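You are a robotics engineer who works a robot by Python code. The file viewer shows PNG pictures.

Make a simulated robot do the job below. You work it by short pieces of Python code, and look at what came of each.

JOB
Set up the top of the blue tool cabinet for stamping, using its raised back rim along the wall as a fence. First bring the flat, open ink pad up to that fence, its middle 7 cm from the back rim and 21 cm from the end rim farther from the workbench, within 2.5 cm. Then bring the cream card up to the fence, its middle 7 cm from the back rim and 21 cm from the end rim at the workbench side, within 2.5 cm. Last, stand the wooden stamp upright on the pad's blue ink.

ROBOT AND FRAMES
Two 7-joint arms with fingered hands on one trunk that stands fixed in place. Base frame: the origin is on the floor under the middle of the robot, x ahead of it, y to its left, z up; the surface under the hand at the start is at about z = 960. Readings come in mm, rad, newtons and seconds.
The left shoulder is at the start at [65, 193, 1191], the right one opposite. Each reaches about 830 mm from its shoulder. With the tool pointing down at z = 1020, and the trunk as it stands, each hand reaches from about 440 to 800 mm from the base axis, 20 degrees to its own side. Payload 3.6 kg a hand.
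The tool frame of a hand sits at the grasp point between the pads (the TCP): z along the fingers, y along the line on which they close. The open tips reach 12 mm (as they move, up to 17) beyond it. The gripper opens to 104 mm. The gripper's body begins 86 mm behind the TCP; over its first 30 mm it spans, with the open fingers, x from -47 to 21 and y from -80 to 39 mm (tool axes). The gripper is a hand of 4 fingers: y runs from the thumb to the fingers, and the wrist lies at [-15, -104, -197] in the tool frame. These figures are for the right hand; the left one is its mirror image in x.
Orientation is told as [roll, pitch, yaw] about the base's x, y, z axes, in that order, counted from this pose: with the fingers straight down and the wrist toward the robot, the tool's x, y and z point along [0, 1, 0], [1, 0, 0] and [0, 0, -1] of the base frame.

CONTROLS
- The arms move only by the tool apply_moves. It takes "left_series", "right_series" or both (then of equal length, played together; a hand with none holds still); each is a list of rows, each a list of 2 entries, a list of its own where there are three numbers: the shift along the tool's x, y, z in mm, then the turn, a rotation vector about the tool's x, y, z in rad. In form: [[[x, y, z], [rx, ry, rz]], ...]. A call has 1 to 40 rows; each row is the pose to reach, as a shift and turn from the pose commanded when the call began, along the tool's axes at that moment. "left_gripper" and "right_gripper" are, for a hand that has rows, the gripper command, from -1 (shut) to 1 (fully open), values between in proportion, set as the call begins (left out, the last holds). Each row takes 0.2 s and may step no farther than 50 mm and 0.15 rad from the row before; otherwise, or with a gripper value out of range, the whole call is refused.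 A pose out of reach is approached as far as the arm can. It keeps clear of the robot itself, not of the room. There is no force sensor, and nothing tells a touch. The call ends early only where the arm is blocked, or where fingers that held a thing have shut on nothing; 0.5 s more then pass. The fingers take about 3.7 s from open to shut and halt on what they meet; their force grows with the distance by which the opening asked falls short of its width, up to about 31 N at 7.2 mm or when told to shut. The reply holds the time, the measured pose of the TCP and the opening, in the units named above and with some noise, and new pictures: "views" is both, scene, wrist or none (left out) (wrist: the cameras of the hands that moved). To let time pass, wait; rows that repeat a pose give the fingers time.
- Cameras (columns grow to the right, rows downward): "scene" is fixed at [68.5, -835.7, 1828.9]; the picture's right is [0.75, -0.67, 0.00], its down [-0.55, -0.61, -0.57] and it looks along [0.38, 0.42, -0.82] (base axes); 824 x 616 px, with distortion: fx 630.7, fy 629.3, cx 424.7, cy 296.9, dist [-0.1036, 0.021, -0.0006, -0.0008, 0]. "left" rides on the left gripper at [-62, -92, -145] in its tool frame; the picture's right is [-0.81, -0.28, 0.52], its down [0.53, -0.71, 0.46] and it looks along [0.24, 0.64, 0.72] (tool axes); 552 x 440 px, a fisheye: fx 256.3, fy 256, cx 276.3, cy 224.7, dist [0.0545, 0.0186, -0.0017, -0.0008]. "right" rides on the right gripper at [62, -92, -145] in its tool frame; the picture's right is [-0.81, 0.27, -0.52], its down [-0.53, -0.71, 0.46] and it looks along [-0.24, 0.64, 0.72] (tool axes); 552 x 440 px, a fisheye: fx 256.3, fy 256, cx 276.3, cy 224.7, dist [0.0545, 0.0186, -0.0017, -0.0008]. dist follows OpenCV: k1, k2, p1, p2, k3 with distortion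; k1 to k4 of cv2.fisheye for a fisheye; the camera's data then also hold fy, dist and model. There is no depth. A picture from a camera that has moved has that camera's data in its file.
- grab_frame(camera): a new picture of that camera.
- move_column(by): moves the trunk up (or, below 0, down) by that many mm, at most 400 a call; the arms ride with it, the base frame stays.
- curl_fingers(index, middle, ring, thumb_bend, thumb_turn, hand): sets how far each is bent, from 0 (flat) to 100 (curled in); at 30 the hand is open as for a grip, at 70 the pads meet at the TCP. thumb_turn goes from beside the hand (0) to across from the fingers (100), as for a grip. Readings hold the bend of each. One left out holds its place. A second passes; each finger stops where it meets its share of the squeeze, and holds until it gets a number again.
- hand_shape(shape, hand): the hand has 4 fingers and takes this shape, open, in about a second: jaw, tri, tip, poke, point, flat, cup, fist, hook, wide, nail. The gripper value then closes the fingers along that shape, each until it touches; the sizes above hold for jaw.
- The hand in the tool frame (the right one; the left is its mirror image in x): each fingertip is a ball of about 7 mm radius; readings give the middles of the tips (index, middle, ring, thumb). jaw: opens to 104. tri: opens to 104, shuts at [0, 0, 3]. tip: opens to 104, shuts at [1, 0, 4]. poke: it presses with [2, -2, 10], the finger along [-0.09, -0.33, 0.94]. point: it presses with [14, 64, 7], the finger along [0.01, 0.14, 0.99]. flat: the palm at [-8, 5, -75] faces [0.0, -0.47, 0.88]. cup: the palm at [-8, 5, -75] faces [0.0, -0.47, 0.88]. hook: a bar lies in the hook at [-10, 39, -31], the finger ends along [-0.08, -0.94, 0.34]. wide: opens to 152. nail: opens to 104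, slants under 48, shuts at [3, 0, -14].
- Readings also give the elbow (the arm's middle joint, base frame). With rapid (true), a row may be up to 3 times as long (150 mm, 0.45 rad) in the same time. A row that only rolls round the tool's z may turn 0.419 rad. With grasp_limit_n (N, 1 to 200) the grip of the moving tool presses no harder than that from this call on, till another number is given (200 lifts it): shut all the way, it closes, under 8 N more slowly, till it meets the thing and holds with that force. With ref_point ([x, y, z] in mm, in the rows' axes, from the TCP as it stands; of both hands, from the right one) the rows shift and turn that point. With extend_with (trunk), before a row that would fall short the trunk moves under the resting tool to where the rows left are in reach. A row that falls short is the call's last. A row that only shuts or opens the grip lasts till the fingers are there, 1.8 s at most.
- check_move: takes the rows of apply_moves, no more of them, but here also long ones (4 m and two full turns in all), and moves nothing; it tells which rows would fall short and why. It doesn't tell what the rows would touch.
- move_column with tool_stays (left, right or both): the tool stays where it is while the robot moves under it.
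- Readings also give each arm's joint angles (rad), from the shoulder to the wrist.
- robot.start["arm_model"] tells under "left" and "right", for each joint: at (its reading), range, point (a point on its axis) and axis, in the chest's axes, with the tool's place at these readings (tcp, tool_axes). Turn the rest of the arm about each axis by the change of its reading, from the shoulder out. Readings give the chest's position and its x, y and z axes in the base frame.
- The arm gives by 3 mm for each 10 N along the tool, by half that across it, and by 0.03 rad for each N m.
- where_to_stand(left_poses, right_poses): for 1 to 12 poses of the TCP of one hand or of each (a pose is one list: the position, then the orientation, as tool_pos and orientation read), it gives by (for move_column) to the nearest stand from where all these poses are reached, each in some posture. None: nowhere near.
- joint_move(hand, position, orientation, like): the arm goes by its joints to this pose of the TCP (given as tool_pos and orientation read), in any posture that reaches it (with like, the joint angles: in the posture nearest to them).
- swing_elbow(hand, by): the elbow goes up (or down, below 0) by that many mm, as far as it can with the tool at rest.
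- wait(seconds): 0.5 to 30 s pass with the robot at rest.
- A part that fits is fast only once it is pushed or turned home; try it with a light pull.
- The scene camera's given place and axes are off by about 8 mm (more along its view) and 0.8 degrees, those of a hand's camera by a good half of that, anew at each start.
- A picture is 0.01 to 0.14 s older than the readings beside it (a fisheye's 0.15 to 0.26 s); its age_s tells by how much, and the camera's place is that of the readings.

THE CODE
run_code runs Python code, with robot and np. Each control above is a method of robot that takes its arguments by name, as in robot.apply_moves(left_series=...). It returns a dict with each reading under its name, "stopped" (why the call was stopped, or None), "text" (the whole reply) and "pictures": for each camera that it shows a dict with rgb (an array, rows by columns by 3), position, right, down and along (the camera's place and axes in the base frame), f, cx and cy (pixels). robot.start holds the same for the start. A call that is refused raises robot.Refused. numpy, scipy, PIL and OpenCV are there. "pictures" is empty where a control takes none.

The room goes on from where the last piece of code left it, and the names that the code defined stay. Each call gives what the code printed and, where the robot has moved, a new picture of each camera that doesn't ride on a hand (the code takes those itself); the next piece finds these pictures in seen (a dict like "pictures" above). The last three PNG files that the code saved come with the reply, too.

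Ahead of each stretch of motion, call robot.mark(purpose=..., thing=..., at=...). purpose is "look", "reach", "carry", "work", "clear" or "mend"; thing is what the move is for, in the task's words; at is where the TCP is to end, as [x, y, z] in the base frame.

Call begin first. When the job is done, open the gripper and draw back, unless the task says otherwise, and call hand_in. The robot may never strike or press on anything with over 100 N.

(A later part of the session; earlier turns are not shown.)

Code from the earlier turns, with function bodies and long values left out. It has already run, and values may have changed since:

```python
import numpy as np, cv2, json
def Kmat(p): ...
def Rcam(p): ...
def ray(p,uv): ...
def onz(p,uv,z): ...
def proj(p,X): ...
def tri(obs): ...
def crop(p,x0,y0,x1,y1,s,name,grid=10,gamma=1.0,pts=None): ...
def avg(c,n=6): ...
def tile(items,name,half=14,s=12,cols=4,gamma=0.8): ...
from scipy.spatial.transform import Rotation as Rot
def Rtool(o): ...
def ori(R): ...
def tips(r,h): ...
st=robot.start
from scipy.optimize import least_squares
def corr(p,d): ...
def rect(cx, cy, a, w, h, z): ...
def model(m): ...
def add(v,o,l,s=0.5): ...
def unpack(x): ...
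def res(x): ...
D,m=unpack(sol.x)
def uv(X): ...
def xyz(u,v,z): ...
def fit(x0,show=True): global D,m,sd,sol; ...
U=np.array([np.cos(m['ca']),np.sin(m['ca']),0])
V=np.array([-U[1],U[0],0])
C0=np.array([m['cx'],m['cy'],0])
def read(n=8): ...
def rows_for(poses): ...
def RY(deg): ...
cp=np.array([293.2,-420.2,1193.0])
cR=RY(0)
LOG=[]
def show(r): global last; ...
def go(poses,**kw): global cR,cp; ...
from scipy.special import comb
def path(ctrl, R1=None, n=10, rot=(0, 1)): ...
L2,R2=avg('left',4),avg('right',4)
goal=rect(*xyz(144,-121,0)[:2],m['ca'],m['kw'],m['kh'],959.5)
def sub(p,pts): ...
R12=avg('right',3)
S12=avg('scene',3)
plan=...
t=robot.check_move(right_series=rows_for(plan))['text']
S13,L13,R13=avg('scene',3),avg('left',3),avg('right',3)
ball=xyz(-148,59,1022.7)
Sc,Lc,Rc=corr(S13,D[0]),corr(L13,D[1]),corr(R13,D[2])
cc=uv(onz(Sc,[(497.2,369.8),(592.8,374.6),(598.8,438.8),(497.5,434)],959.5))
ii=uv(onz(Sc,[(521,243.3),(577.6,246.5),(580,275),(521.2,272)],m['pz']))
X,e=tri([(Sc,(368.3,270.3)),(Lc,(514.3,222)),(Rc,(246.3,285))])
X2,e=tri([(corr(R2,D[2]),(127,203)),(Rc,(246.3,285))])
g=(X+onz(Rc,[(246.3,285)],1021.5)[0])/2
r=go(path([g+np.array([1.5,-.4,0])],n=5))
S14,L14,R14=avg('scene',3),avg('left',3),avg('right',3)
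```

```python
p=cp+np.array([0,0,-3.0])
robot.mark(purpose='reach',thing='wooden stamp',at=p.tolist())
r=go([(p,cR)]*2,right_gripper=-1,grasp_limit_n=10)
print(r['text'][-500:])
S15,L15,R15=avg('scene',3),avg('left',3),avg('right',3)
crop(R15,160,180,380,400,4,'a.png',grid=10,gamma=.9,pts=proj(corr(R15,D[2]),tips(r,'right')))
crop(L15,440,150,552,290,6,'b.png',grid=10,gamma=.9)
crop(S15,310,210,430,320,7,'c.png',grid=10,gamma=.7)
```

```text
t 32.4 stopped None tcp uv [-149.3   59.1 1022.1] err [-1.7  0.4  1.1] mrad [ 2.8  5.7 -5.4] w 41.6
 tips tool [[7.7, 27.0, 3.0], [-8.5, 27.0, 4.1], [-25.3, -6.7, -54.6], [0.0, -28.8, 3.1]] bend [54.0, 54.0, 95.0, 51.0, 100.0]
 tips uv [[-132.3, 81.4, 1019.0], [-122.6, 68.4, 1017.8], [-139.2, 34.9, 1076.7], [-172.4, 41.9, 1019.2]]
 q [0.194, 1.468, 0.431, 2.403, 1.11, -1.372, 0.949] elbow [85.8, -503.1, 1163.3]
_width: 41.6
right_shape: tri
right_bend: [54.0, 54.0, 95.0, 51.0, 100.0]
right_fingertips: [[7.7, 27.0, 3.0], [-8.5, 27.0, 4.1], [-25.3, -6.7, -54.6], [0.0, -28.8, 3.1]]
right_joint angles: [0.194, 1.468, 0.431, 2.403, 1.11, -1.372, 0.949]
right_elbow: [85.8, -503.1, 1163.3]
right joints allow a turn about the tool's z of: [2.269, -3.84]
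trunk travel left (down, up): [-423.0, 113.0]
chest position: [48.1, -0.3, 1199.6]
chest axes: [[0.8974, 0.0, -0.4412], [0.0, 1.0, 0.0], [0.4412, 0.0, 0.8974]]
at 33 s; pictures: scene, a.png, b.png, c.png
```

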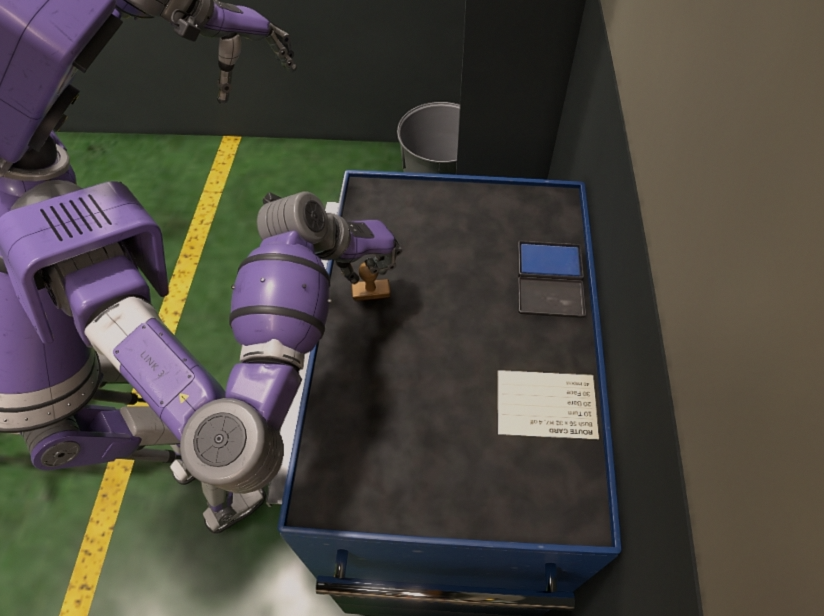

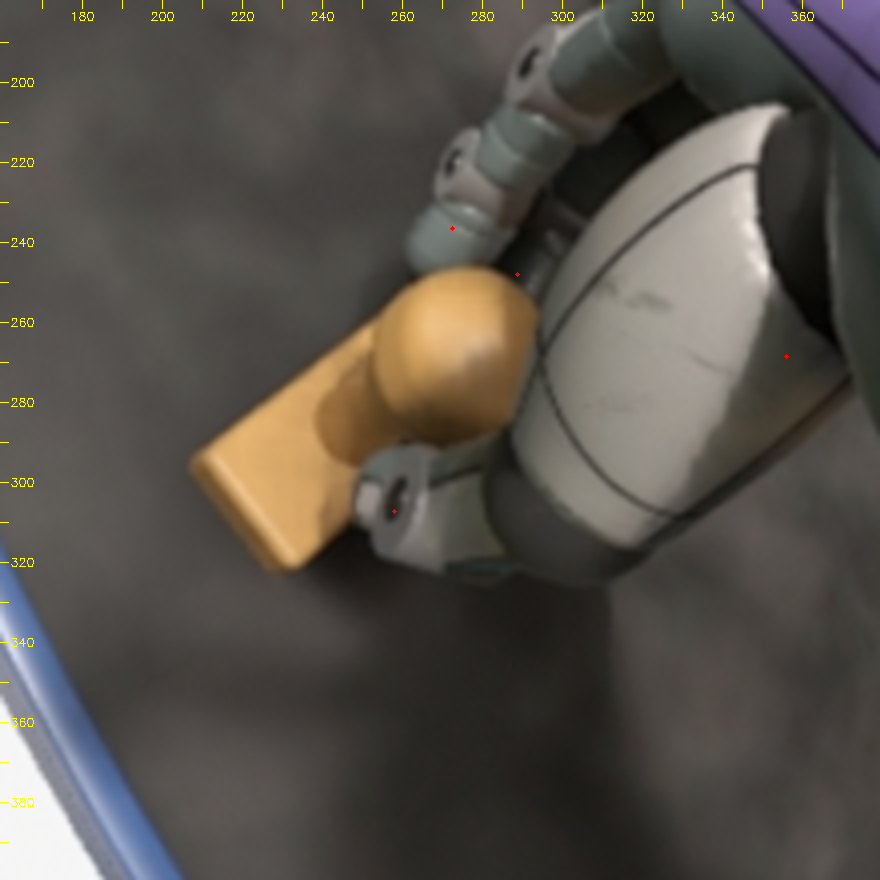

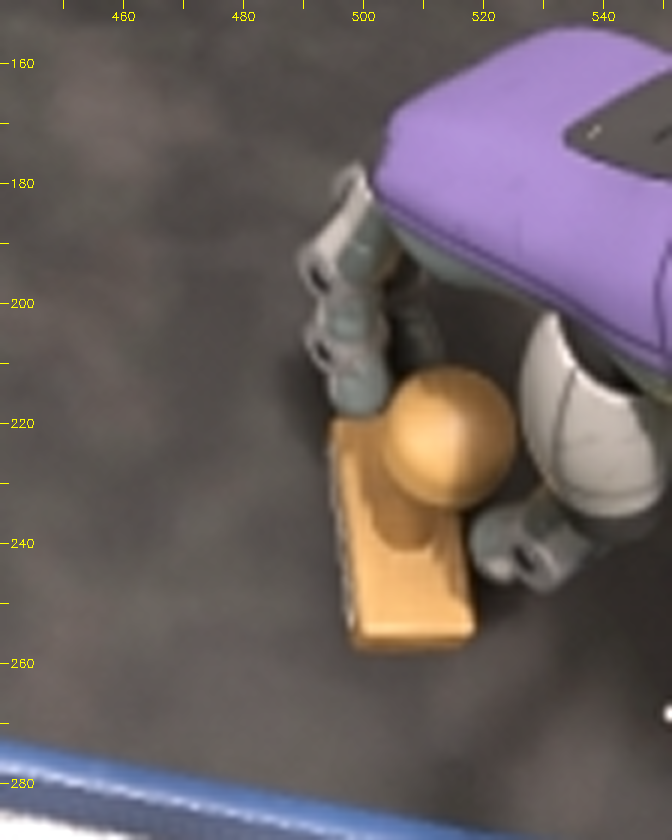

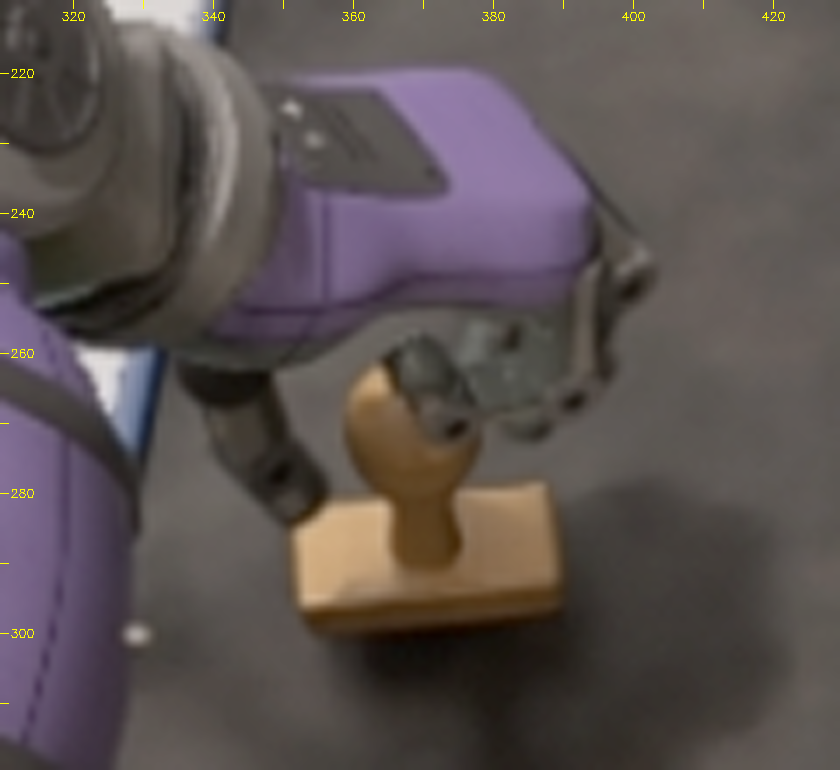

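```python
r=robot.wait(seconds=0.7); show(r)
S15,L15,R15=avg('scene',3),avg('left',3),avg('right',3)
crop(R15,160,180,380,400,4,'a.png',grid=10,gamma=.9,pts=proj(corr(R15,D[2]),tips(r,'right')))
crop(L15,440,150,552,290,6,'b.png',grid=10,gamma=.9)
crop(S15,310,210,430,320,7,'c.png',grid=10,gamma=.7)
```

```text
t 33.5 stopped None tcp uv [-149.3   59.1 1022.1] err [-1.7  0.4  1.1] mrad [ 2.8  5.7 -5.4] w 22.8
 tips tool [[8.8, 14.6, 4.4], [-8.4, 17.7, 4.1], [-25.4, -7.0, -58.6], [1.0, -21.1, 2.6]] bend [63.0, 61.0, 98.0, 60.0, 100.0]
 tips uv [[-142.9, 74.9, 1017.6], [-130.1, 62.9, 1017.9], [-139.4, 34.7, 1080.7], [-166.8, 47.3, 1019.6]]
 q [0.194, 1.47, 0.431, 2.403, 1.11, -1.372, 0.949] elbow [85.8, -503.1, 1163.3]
at 34 s; pictures: scene, a.png, b.png, c.png
```

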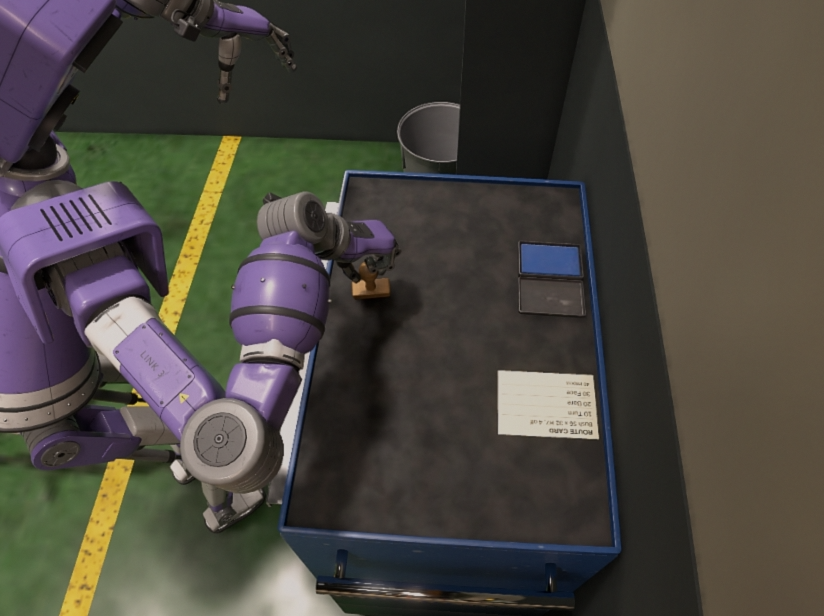

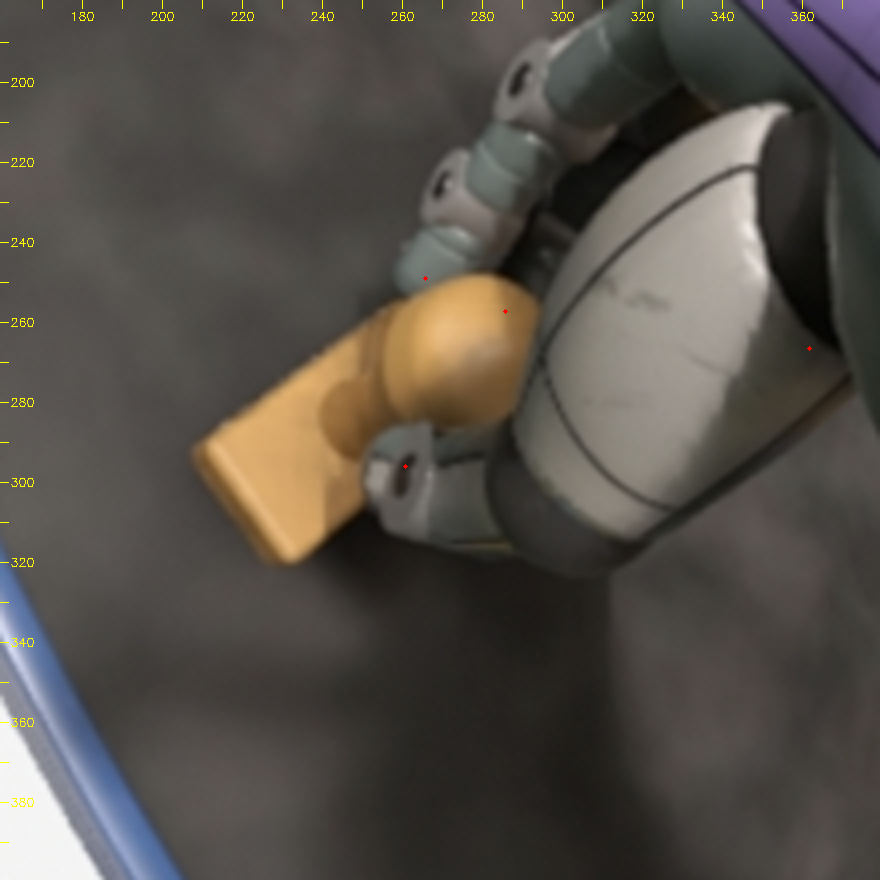

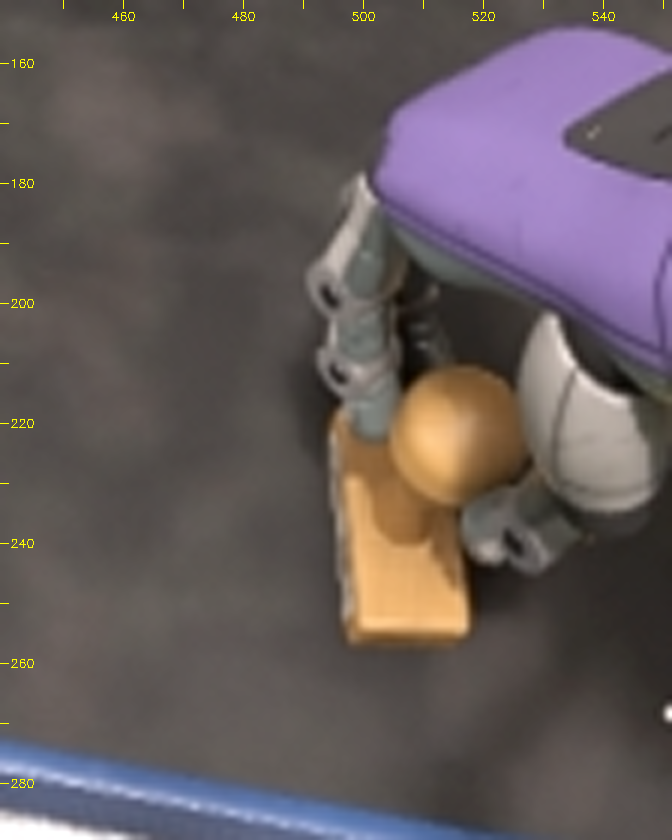

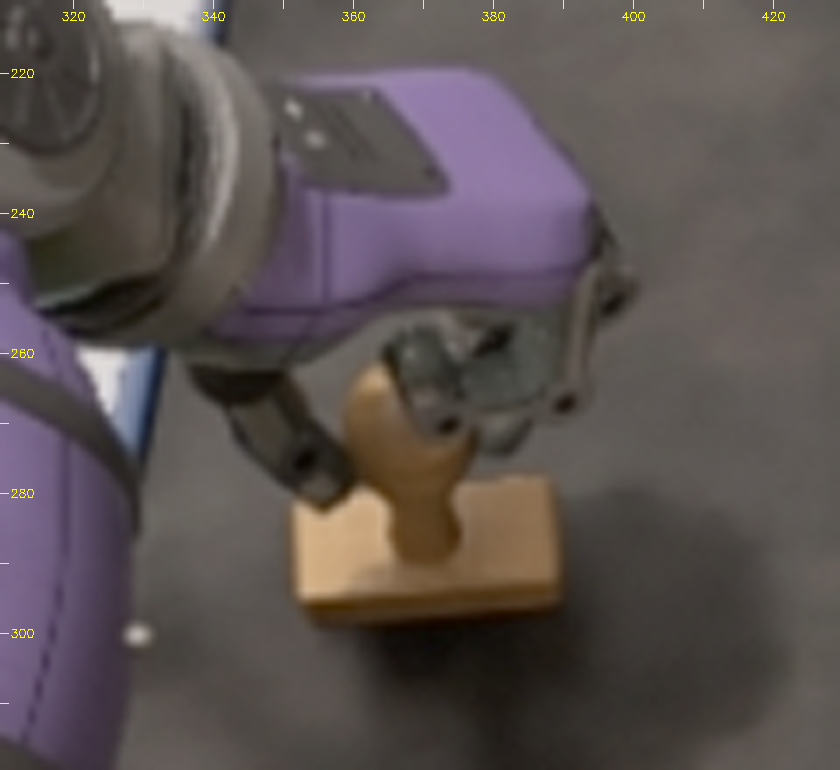

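```python
robot.mark(purpose='carry',thing='wooden stamp',at=xyz(153,141.5,1034).tolist())
P_=path([cp+np.array([0,0,70]),xyz(-100,72,1085),xyz(150,141,1085),xyz(153,141.5,1056)],RY(-19),n=15,rot=(.1,1))
t=robot.check_move(right_series=rows_for(P_))['text']; print(t); assert 'every row is in reach' in t
r=go(P_)
S16,L16,R16=avg('scene',3),avg('left',3),avg('right',3)
crop(R16,140,180,380,420,4,'a.png',grid=10,gamma=.9)
crop(L16,420,40,540,140,8,'b.png',grid=10,gamma=.9)
crop(S16,490,200,610,320,7,'c.png',grid=10,gamma=.7)
```

```text
every row is in reach
right fingertips at the last pose, as now bent (base frame): [[696.0, -472.0, 1053.0], [693.0, -490.0, 1053.0], [664.0, -497.0, 1116.0], [659.0, -467.0, 1054.0]]
t 34.5 stopped stopped in row 3 (right hand): the held thing left the tool; the commanded pose is now the measured one tcp uv [-137.9   62.3 1054.9] err [-261.7  149.8   -1.1] mrad [  2.4   5.6 186.6] w 3.9
 tips tool [[9.2, 7.6, 4.3], [-8.7, 9.4, 4.3], [-25.5, -6.7, -55.9], [0.2, -11.3, 3.1]] bend [69.0, 69.0, 95.0, 68.0, 100.0]
 tips uv [[-137.4, 74.2, 1050.6], [-125.2, 60.9, 1050.5], [-127.8, 38.0, 1110.8], [-147.1, 55.7, 1051.9]]
 q [0.246, 1.559, 0.464, 2.34, 1.23, -1.367, 0.929] elbow [91.0, -505.9, 1194.4]
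time_s: 34.5
left_tool_pos: [416.0, -64.7, 1242.4]
left_orientation: [0.0, 0.0, -0.001]
left_gripper_width: 103.4
left_shape: jaw
left_bend: [30.0, 30.0, 30.0, 30.0, 97.0]
left_fingertips: [[-5.5, 58.0, 2.4], [11.1, 58.9, 4.2], [28.6, 59.8, 0.2], [0.6, -59.4, 2.2]]
left_joint angles: [2.421, 0.147, -1.133, 1.775, -1.756, 2.005, -1.611]
left_elbow: [348.8, 212.2, 1323.6]
right_tool_pos: [417.9, -325.9, 1054.9]
right_orientation: [0.001, 0.006, -0.145]
right_gripper_width: 3.9
right_shape: tri
right_bend: [69.0, 69.0, 95.0, 68.0, 100.0]
right_fingertips: [[9.2, 7.6, 4.3], [-8.7, 9.4, 4.3], [-25.5, -6.7, -55.9], [0.2, -11.3, 3.1]]
right_joint angles: [0.246, 1.559, 0.464, 2.34, 1.23, -1.367, 0.929]
right_elbow: [91.0, -505.9, 1194.4]
right joints allow a turn about the tool's z of: [2.269, -3.665]
trunk travel left (down, up): [-423.0, 113.0]
chest position: [48.3, -0.2, 1199.6]
chest axes: [[0.8974, -0.0001, -0.4412], [0.0, 1.0, -0.0001], [0.4412, 0.0001, 0.8974]]
stopped in row 3 (right hand): the held thing left the tool; the commanded pose is now the measured one
at 34 s; pictures: scene, a.png, b.png, c.png
```

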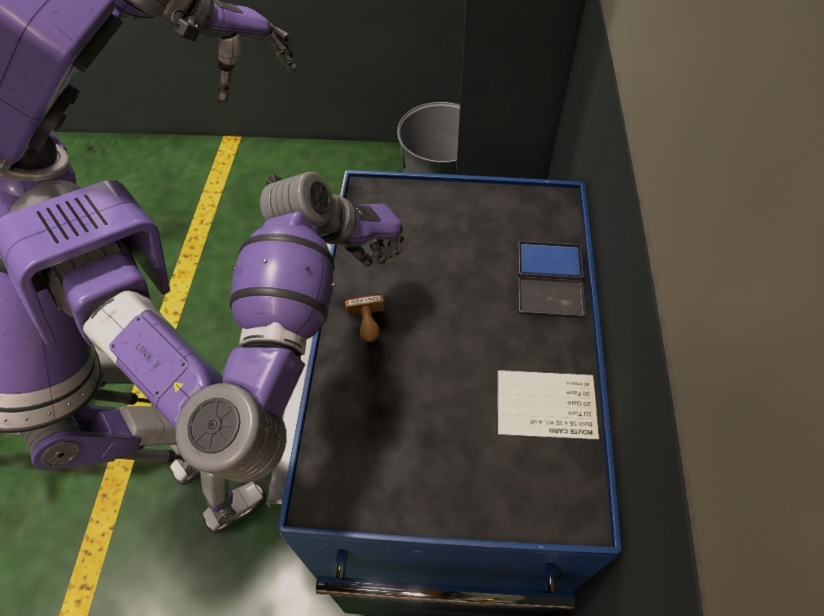

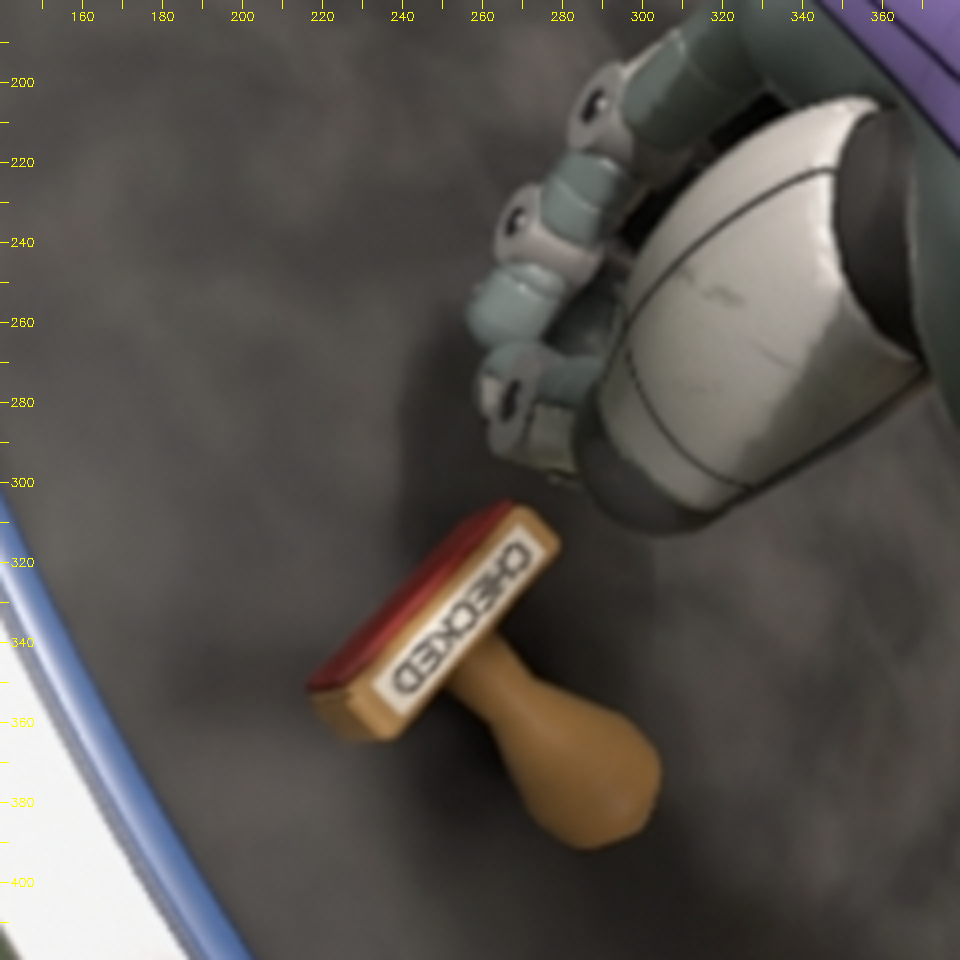

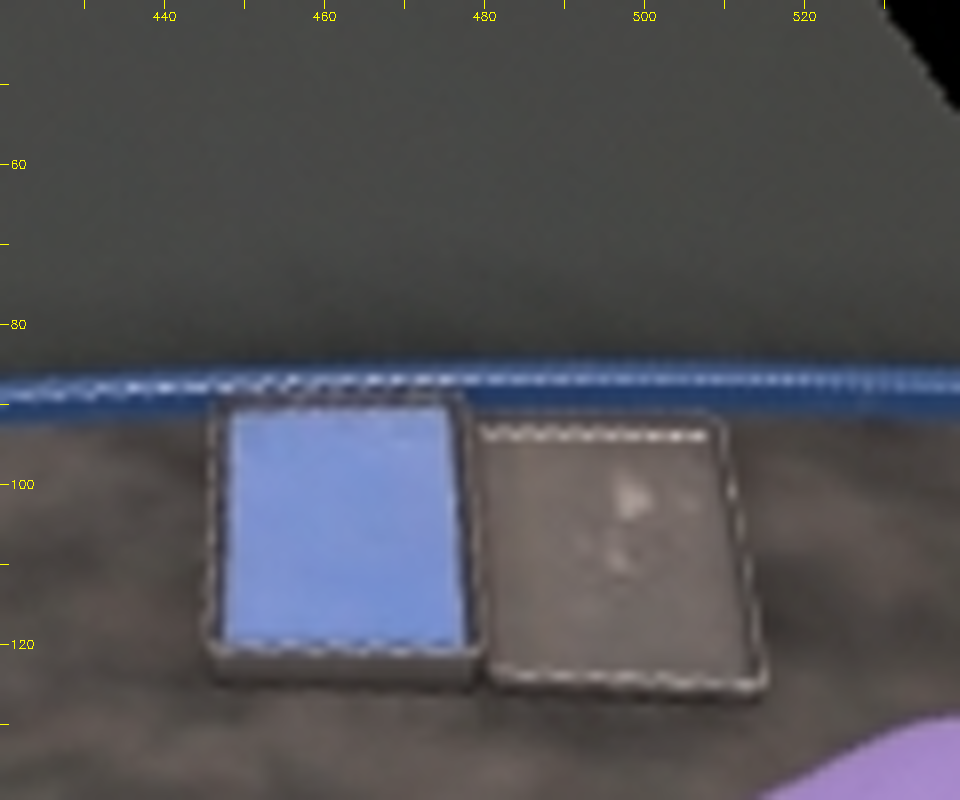

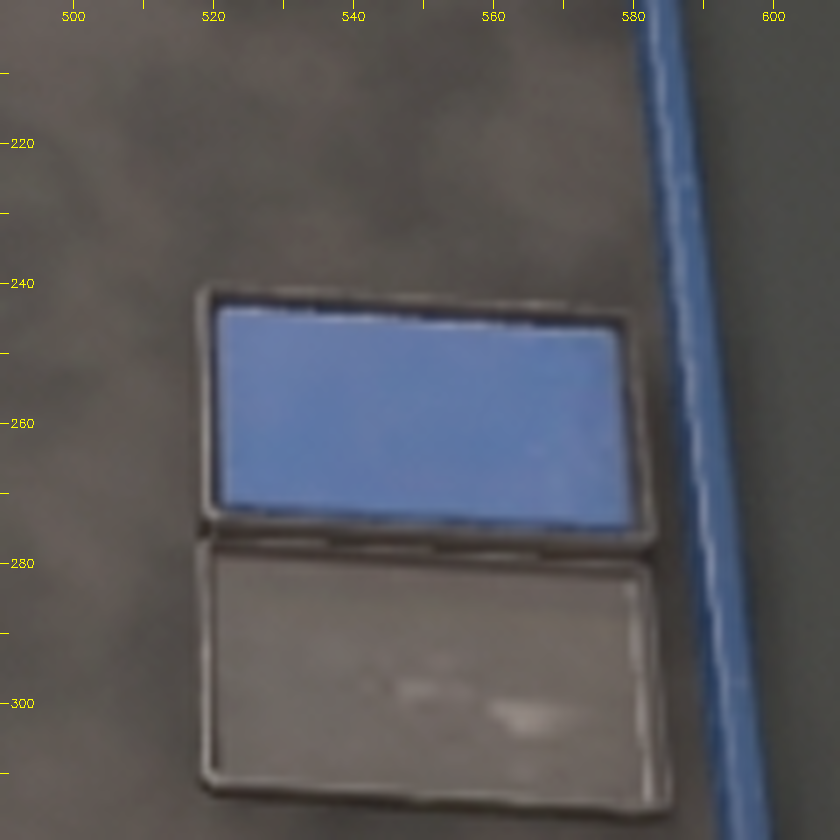

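```python
cp=np.array(last['right_tool_pos']); cR=Rtool(last['right_orientation'])
S16,L16,R16=avg('scene',6),avg('left',6),avg('right',6)
crop(R16,205,295,315,400,9,'a.png',grid=5,gamma=.7)
crop(S16,330,285,400,350,13,'b.png',grid=5,gamma=.6)
crop(L16,490,190,552,290,9,'c.png',grid=5,gamma=.8)
```

```text
at 34 s; pictures: a.png, b.png, c.png
```

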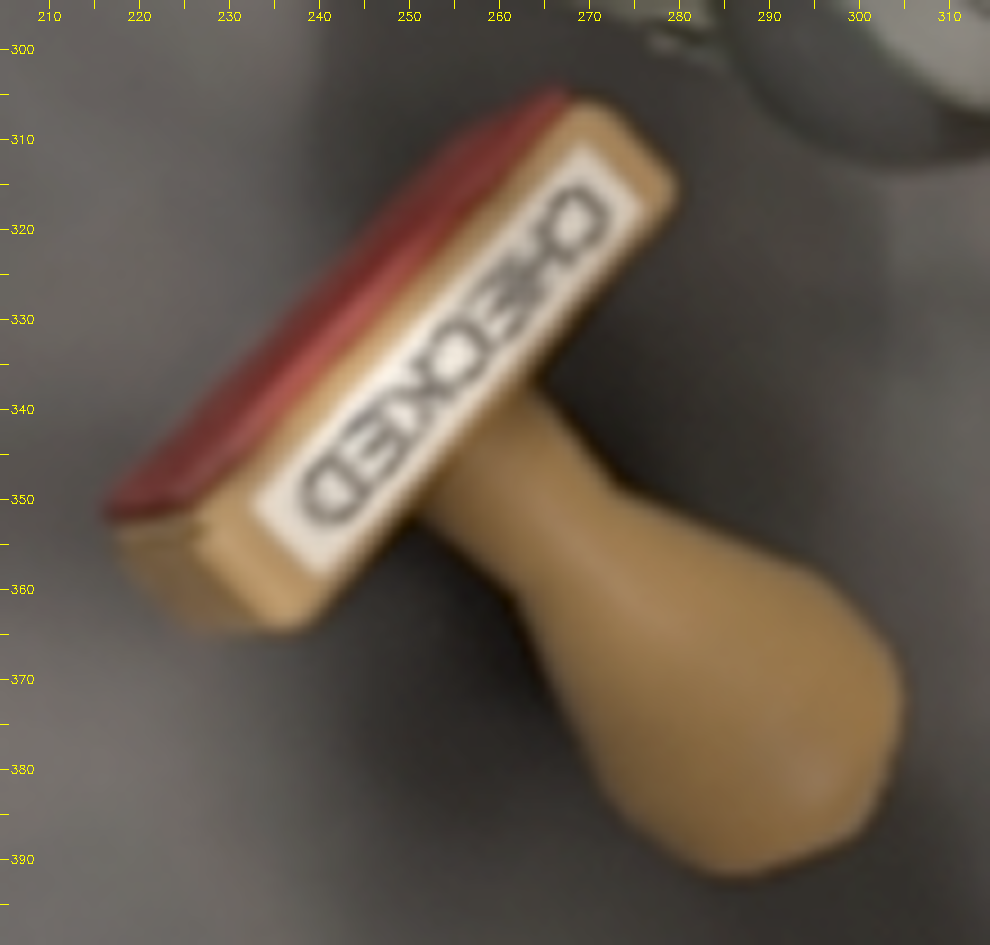

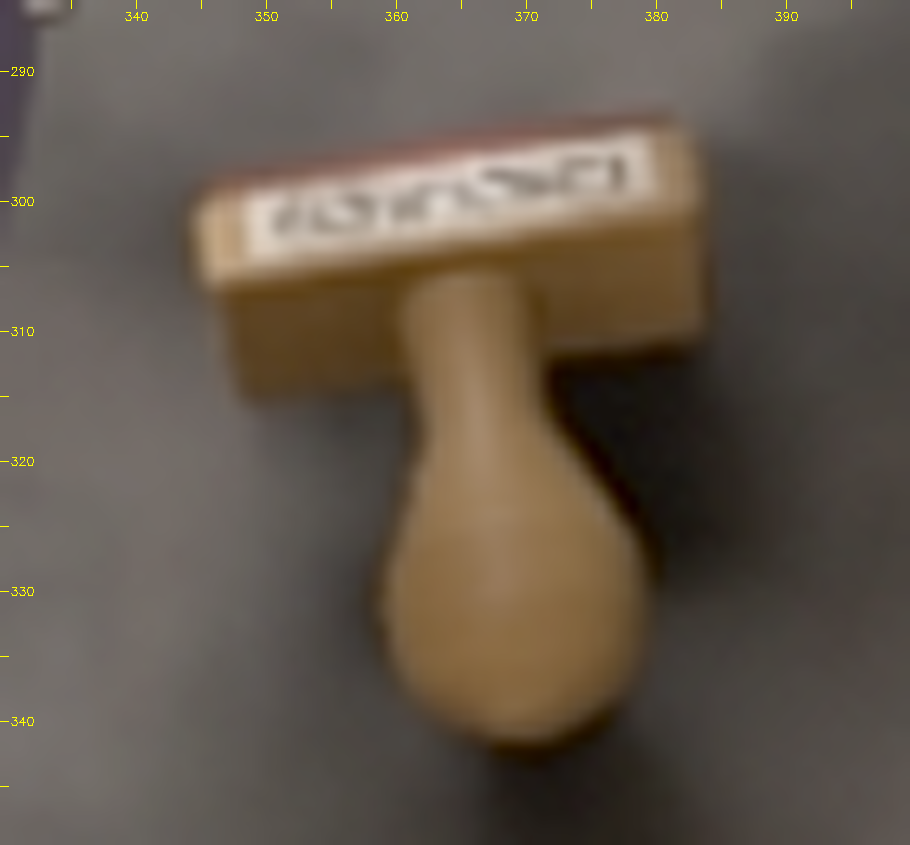

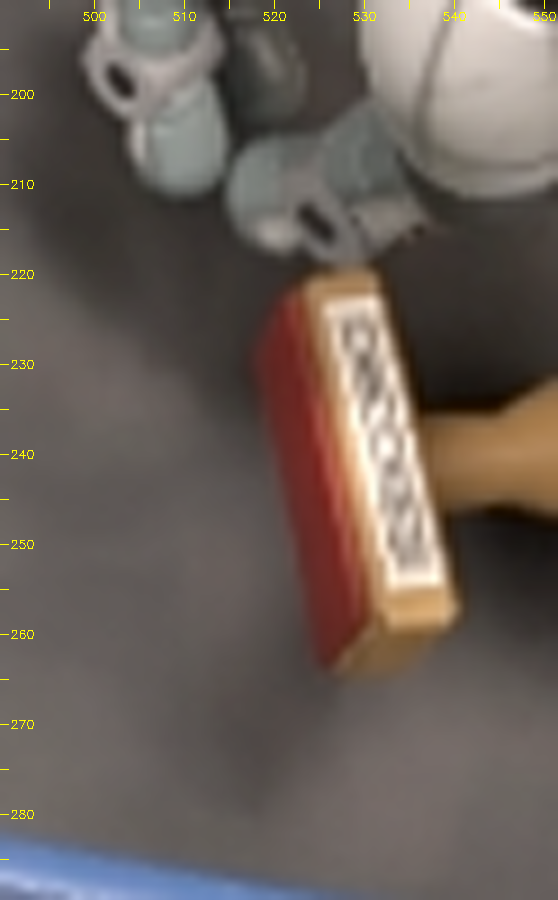

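```python
Sc,Lc,Rc=corr(S16,D[0]),corr(L16,D[1]),corr(R16,D[2])
lab=[((379.3,294.6),(525.3,222.5),(269.3,310.3)),((380.3,299.6),(531.5,222.3),(276.2,317.8)),((348.6,304.4),(538.8,254.3),(240.3,358.8)),((348.2,299.2),(532.3,254.9),(232.3,350.6))]
LB=[]
for a,b,c in lab:
    X,e=tri([(Sc,a),(Lc,b),(Rc,c)]); LB.append(X); print(uv(X),e)
LB=np.array(LB); print('label mid',uv(LB.mean(0))); d=uv(LB[0]+LB[1]-LB[2]-LB[3]+C0); print('yaw',np.degrees(np.arctan2(d[1],d[0])))
zt=LB[:,2].mean()
print('wood top corners',uv(onz(Rc,[(269.5,304.5),(281,315.5),(237.5,366),(225,353)],zt-1)))
print('knob',[uv(x) if i==0 else x for i,x in enumerate(tri([(Sc,(369.2,331.5)),(Rc,(287,374.3))]))])
am=st['arm_model']['right']
def FK(q,r=None):
    r=r or last
    A=np.array(r['chest axes']).T; o=np.array(r['chest position'])
    R=np.eye(3); t=np.zeros(3); pts=[]
    for i in range(7):
        p=np.array(am['point'][i]); a=np.array(am['axis'][i]); a=a/np.linalg.norm(a)
        pts.append(o+A@(R@p+t))
        Ri=Rot.from_rotvec(a*(q[i]-am['at'][i])).as_matrix()
        t=R@(p-Ri@p)+t; R=R@Ri
    return o+A@(R@np.array(am['tcp'])+t), A@R@np.array(am['tool_axes']).T, np.array(pts)
p_,R_,pts=FK(last['right_joint angles']); print(p_,cp,Rot.from_matrix(R_@cR.T).as_rotvec()*1000,pts[3])
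lo,hi=np.array(am['range']).T
def IK(p,R,q0,w=1.0):
    f=lambda q:(lambda F:np.r_[F[0]-p,300*Rot.from_matrix(F[1]@R.T).as_rotvec(),w*(q-q0),0.3*((q-(lo+hi)/2)/(hi-lo)*2)**4])(FK(q))
    s=least_squares(f,np.clip(q0,lo+1e-3,hi-1e-3),bounds=(lo,hi)); return s.x,np.linalg.norm(s.fun[:6])
def RT(yaw_uv,tilt):
    # y axis horizontal at yaw_uv from u; tilt>0: index side down
    return RY(yaw_uv-45)@Rot.from_rotvec([0,-np.radians(tilt),0]).as_matrix()
ya=np.degrees(np.arctan2(d[1],d[0]))
print(np.round(RT(180+ya,45)*100))
gp=LB.mean(0)-[0,0,14]
q=np.array(last['right_joint angles'])
way=[(gp+[0,0,80],37,0),(gp+[0,0,80],90,15),(gp+[0,0,70],140,30),(gp+[0,0,50],180+ya,45),(gp,180+ya,45),(gp+[0,0,40],180+ya,45),(xyz(-80,60,1040),145,22),(xyz(0,90,1040),100,0),(xyz(80,120,1035),50,-22),(xyz(153,141,1010),5,-45),(xyz(153,141,982),5,-45)]
for p,y,t in way:
    q,e=IK(p,RT(y,t),q); F=FK(q); print(y,t,round(e,1),np.round(q,2).tolist(),'elbow',uv(F[2][3]),'wrist',uv(F[2][5]),'cam',uv(p+RT(y,t)@[62,-92,-145]))
print(robot.check_move(right_series=rows_for([(p,RT(y,t)) for p,y,t in way]))['text'])
```

```text
[-127.4   33.9  995.2] [array([ 1.1, -1. ]), array([ 1.3, -2.5]), array([-5.4,  3.1])]
[-125.    24.5  994.9] [array([ 1., -1.]), array([ 1.1, -2.8]), array([-5.5,  3.4])]
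[-173.8   12.1  993.8] [array([ 1.5, -0.6]), array([ 1.3, -2.3]), array([-6. ,  3.2])]
[-176.1   21.7  993.7] [array([ 1.3, -0.5]), array([ 1.3, -2.4]), array([-6.1,  2.8])]
label mid [-150.6   23.   994.4]
yaw 14.21703417352986
wood top corners [[-116.4   38.1  993.4]
 [-111.2   23.4  993.4]
 [-173.     7.7  993.4]
 [-176.7   22.4  993.4]]
knob [array([-135.9,  -29.8,  985.2]), [array([ 1.9, -1.2]), array([-1.5,  3.3])]]
[ 418.8 -327.1 1055.7] [ 417.9 -325.9 1054.9] [-2.3 -1.3  0.9] [  93.7 -504.9 1194.6]
[[-36. -86.  36.]
 [-61.  51.  61.]
 [-71.   0. -71.]]
37 0 0.0 [0.2, 1.3, 0.69, 2.42, 1.23, -1.6, 0.77] elbow [-260.9 -304.9 1121.9] wrist [-225.   -51.8 1257.7] cam [-261.4   17.1 1205.4]
90 15 0.0 [0.25, 1.17, 0.73, 2.29, 1.53, -1.51, -0.35] elbow [-271.6 -301.  1086. ] wrist [-187.1  -81.5 1254.8] cam [-248.   -69.  1184.4]
140 30 0.0 [0.39, 1.04, 0.65, 2.07, 1.87, -1.67, -1.39] elbow [-274.2 -279.7 1047.6] wrist [-125.4 -109.8 1228.7] cam [-161.1 -132.8 1145. ]
194.21703417352987 45 0.0 [0.79, 1.17, 0.04, 1.58, 2.23, -2.01, -2.43] elbow [-230.  -248.6 1085.9] wrist [ -17.5  -76.1 1180.3] cam [ -25.4  -96.2 1089.1]
194.21703417352987 45 0.0 [0.68, 1.15, 0.02, 1.56, 2.16, -1.95, -2.56] elbow [-238.9 -253.7 1073.5] wrist [ -17.5  -76.2 1130.3] cam [ -25.4  -96.2 1039.1]
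194.21703417352987 45 0.0 [0.76, 1.21, -0.0, 1.58, 2.25, -1.96, -2.49] elbow [-231.3 -255.8 1094.2] wrist [ -17.5  -76.1 1170.3] cam [ -25.4  -96.2 1079.1]
145 22 0.0 [1.03, 1.22, -0.16, 1.62, 1.94, -1.65, -1.58] elbow [-214.6 -238.7 1113.2] wrist [ -28.7  -49.1 1228.4] cam [ -68.7  -84.3 1151.2]
100 0 0.0 [1.45, 1.01, -0.4, 1.24, 1.57, -1.68, -0.88] elbow [-183.7 -160.  1116.9] wrist [  33.   -10.4 1237.2] cam [ -45.   -11.4 1185. ]
50 -22 0.0 [1.58, 0.9, -0.42, 0.9, 1.36, -1.43, -0.21] elbow [-175.4 -121.9 1126.3] wrist [  80.2  -16.5 1212.2] cam [  18.5   51.5 1192.7]
5 -45 0.0 [1.29, 0.86, -0.21, 1.04, 1.1, -0.97, 0.63] elbow [-194.  -134.7 1071.4] wrist [  62.1  -17.6 1138.9] cam [  66.5   74.5 1156.4]
5 -45 0.0 [1.24, 0.84, -0.2, 1.01, 1.12, -0.91, 0.59] elbow [-198.4 -133.7 1061. ] wrist [  62.1  -17.6 1110.9] cam [  66.5   74.5 1128.4]
every row is in reach
right fingertips at the last pose, as now bent (base frame): [[690.0, -472.0, 987.0], [684.0, -484.0, 974.0], [637.0, -515.0, 1005.0], [672.0, -467.0, 981.0]]
at 34 s; pictures: scene
```

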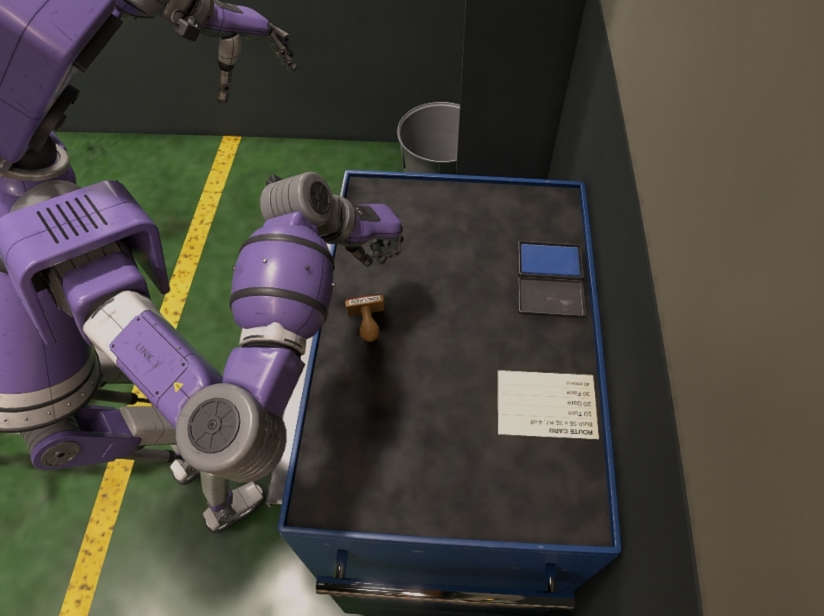

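```python
def toolframe(p,r): 
    R=Rtool(r['right_orientation']); return R.T@(p['position']-np.array(r['right_tool_pos'])), (R.T@p['along'])*1000
print(toolframe(R16,last),toolframe(R15,LOG[-2][2]))
M=model(m)
def edge(Q,n=40): return np.vstack([Q[i]+(Q[(i+1)%4]-Q[i])*t for i in range(4) for t in np.linspace(0,1,n)])
E=np.vstack([edge(M['in']),tips(last,'right')])
def vis(p,X):
    X=X[(X-p['position'])@p['along']>20]; return proj(p,X)
crop(R16,0,0,552,440,2,'a.png',grid=20,gamma=.7,pts=vis(Rc,E))
crop(L16,320,70,552,320,4,'b.png',grid=20,gamma=.7,pts=vis(Lc,E))
crop(S16,270,160,630,560,3,'c.png',grid=20,gamma=.7,pts=vis(Sc,E))
for (a,b,c) in lab:
    print(uv(onz(Sc,[a],989.5))[0],uv(onz(Lc,[b],989.5))[0],uv(onz(Rc,[c],989.5))[0], uv(tri([(Sc,a),(Lc,b)])[0]))
```

```text
(array([  62.3,  -92.4, -144.4]), array([-241.9,  646.7,  723.3])) (array([  61.2,  -91.3, -143. ]), array([-244.2,  646.1,  723.1]))
[-129.7   35.8  989.5] [-128.6   34.4  989.5] [-117.3   33.1  989.5] [-129.5   34.8  991. ]
[-127.1   26.2  989.5] [-126.9   24.7  989.5] [-114.7   23.5  989.5] [-127.2   25.1  990.7]
[-176.7   13.5  989.5] [-175.7   12.4  989.5] [-166.2   10.6  989.5] [-176.4   12.8  990.8]
[-178.7   23.5  989.5] [-178.2   22.1  989.5] [-168.7   20.2  989.5] [-178.6   22.6  990.7]
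at 34 s; pictures: a.png, b.png, c.png
```

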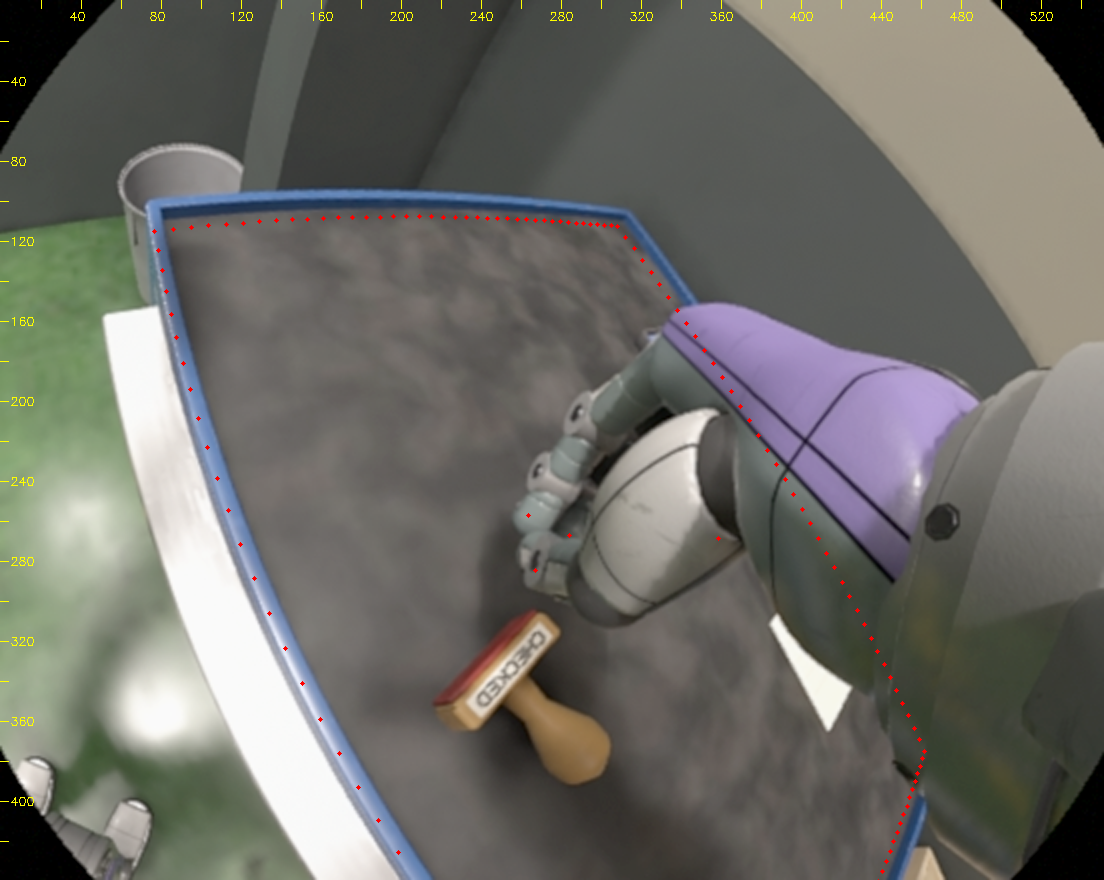

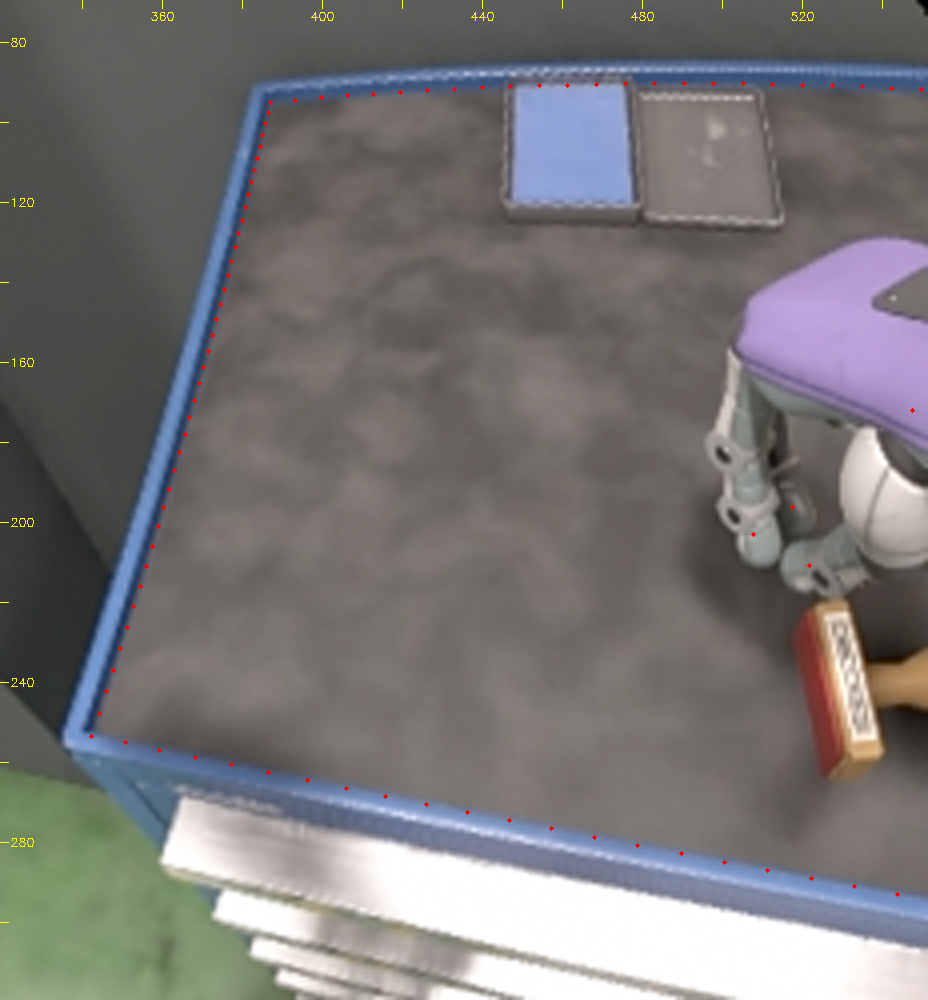

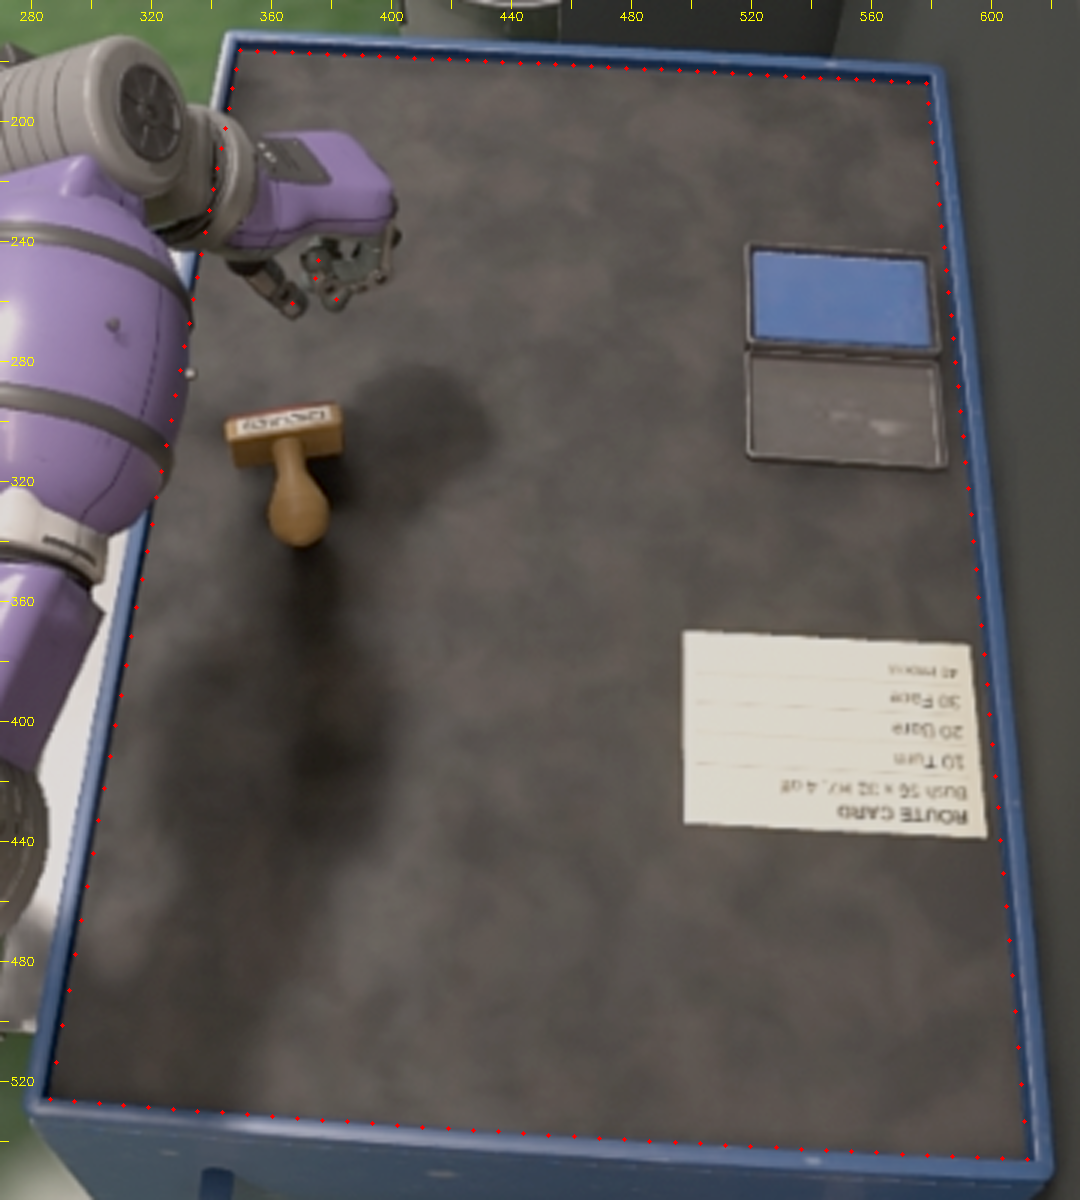

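```python
ya=14.0; Hd=np.sin(np.radians(ya))*U-np.cos(np.radians(ya))*V
gp=xyz(-153,23.8,975.3)+1.0*Hd
def ease(x,a=0.22):
    # trapezoid speed profile
    v=1/(1-a)
    return v*x*x/(2*a) if x<a else (v*(x-a/2) if x<1-a else 1-v*(1-x)**2/(2*a))
def bez(pts,t):
    k=len(pts)-1; return sum(comb(k,i)*t**i*(1-t)**(k-i)*np.array(pts[i]) for i in range(k+1))
Rg=RT(180+ya,45)
hov=gp-Rg@np.array([0.5,0,3.5])+np.array([0,0,36])
robot.mark(purpose='mend',thing='wooden stamp',at=(hov-[0,0,36]).tolist())
n=26
P_=[(bez([cp,cp+[0,0,-3],hov+[0,0,20],hov],ease(j/n)),RT(36.7+(180+ya-36.7)*ease(j/n),45*ease(j/n))) for j in range(1,n+1)]
t=robot.check_move(right_series=rows_for(P_+[(hov-[0,0,36],Rg)]))['text']; print(t); assert 'every row is in reach' in t
r=robot.hand_shape(shape='tip',hand='right'); show(r)
r=go(P_,right_gripper=0.65)
S17,L17,R17=avg('scene',3),avg('left',3),avg('right',3)
crop(R17,0,0,552,440,2,'a.png',grid=20,gamma=.7,pts=vis(corr(R17,D[2]),np.vstack([edge(M['in']),tips(r,'right')])))
crop(L17,440,150,552,300,6,'b.png',grid=10,gamma=.9)
```

```text
every row is in reach
right fingertips at the last pose, as now bent (base frame): [[371.0, -345.0, 970.0], [375.0, -333.0, 983.0], [373.0, -368.0, 1036.0], [389.0, -349.0, 977.0]]
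t 35.4 stopped None tcp uv [-138.    62.2 1054.9] err [-0.1  0.   0. ] mrad [ 0.7 -2.1 -0. ] w 95.9
 tips tool [[1.1, 56.4, 2.7], [-9.1, -5.1, -43.7], [-25.2, -6.8, -55.2], [-0.1, -56.0, 2.1]] bend [32.0, 91.0, 95.0, 35.0, 98.0]
 tips uv [[-93.5, 96.8, 1052.0], [-136.5, 51.9, 1098.6], [-128.1, 38.0, 1110.1], [-182.8, 28.7, 1053.0]]
 q [0.246, 1.557, 0.464, 2.342, 1.23, -1.367, 0.93] elbow [92.2, -504.1, 1194.7]
t 41.0 stopped None tcp uv [-151.6   21.3 1015.5] err [ 0.8 -0.1  1.4] mrad [-2.6  0.4  4.5] w 85.3
 tips tool [[0.0, 50.1, 3.8], [-8.8, -4.1, -46.7], [-25.2, -6.8, -55.2], [-0.1, -51.4, 3.3]] bend [37.0, 93.0, 95.0, 37.0, 98.0]
 tips uv [[-200.8, 11.5, 1012.8], [-141.1, -3.6, 1054.8], [-139.9, 2.5, 1072.4], [-102.4, 36.3, 1013.3]]
 q [0.73, 1.251, -0.03, 1.588, 2.269, -1.918, -2.531] elbow [118.0, -489.7, 1100.8]
at 41 s; pictures: scene, a.png, b.png
```

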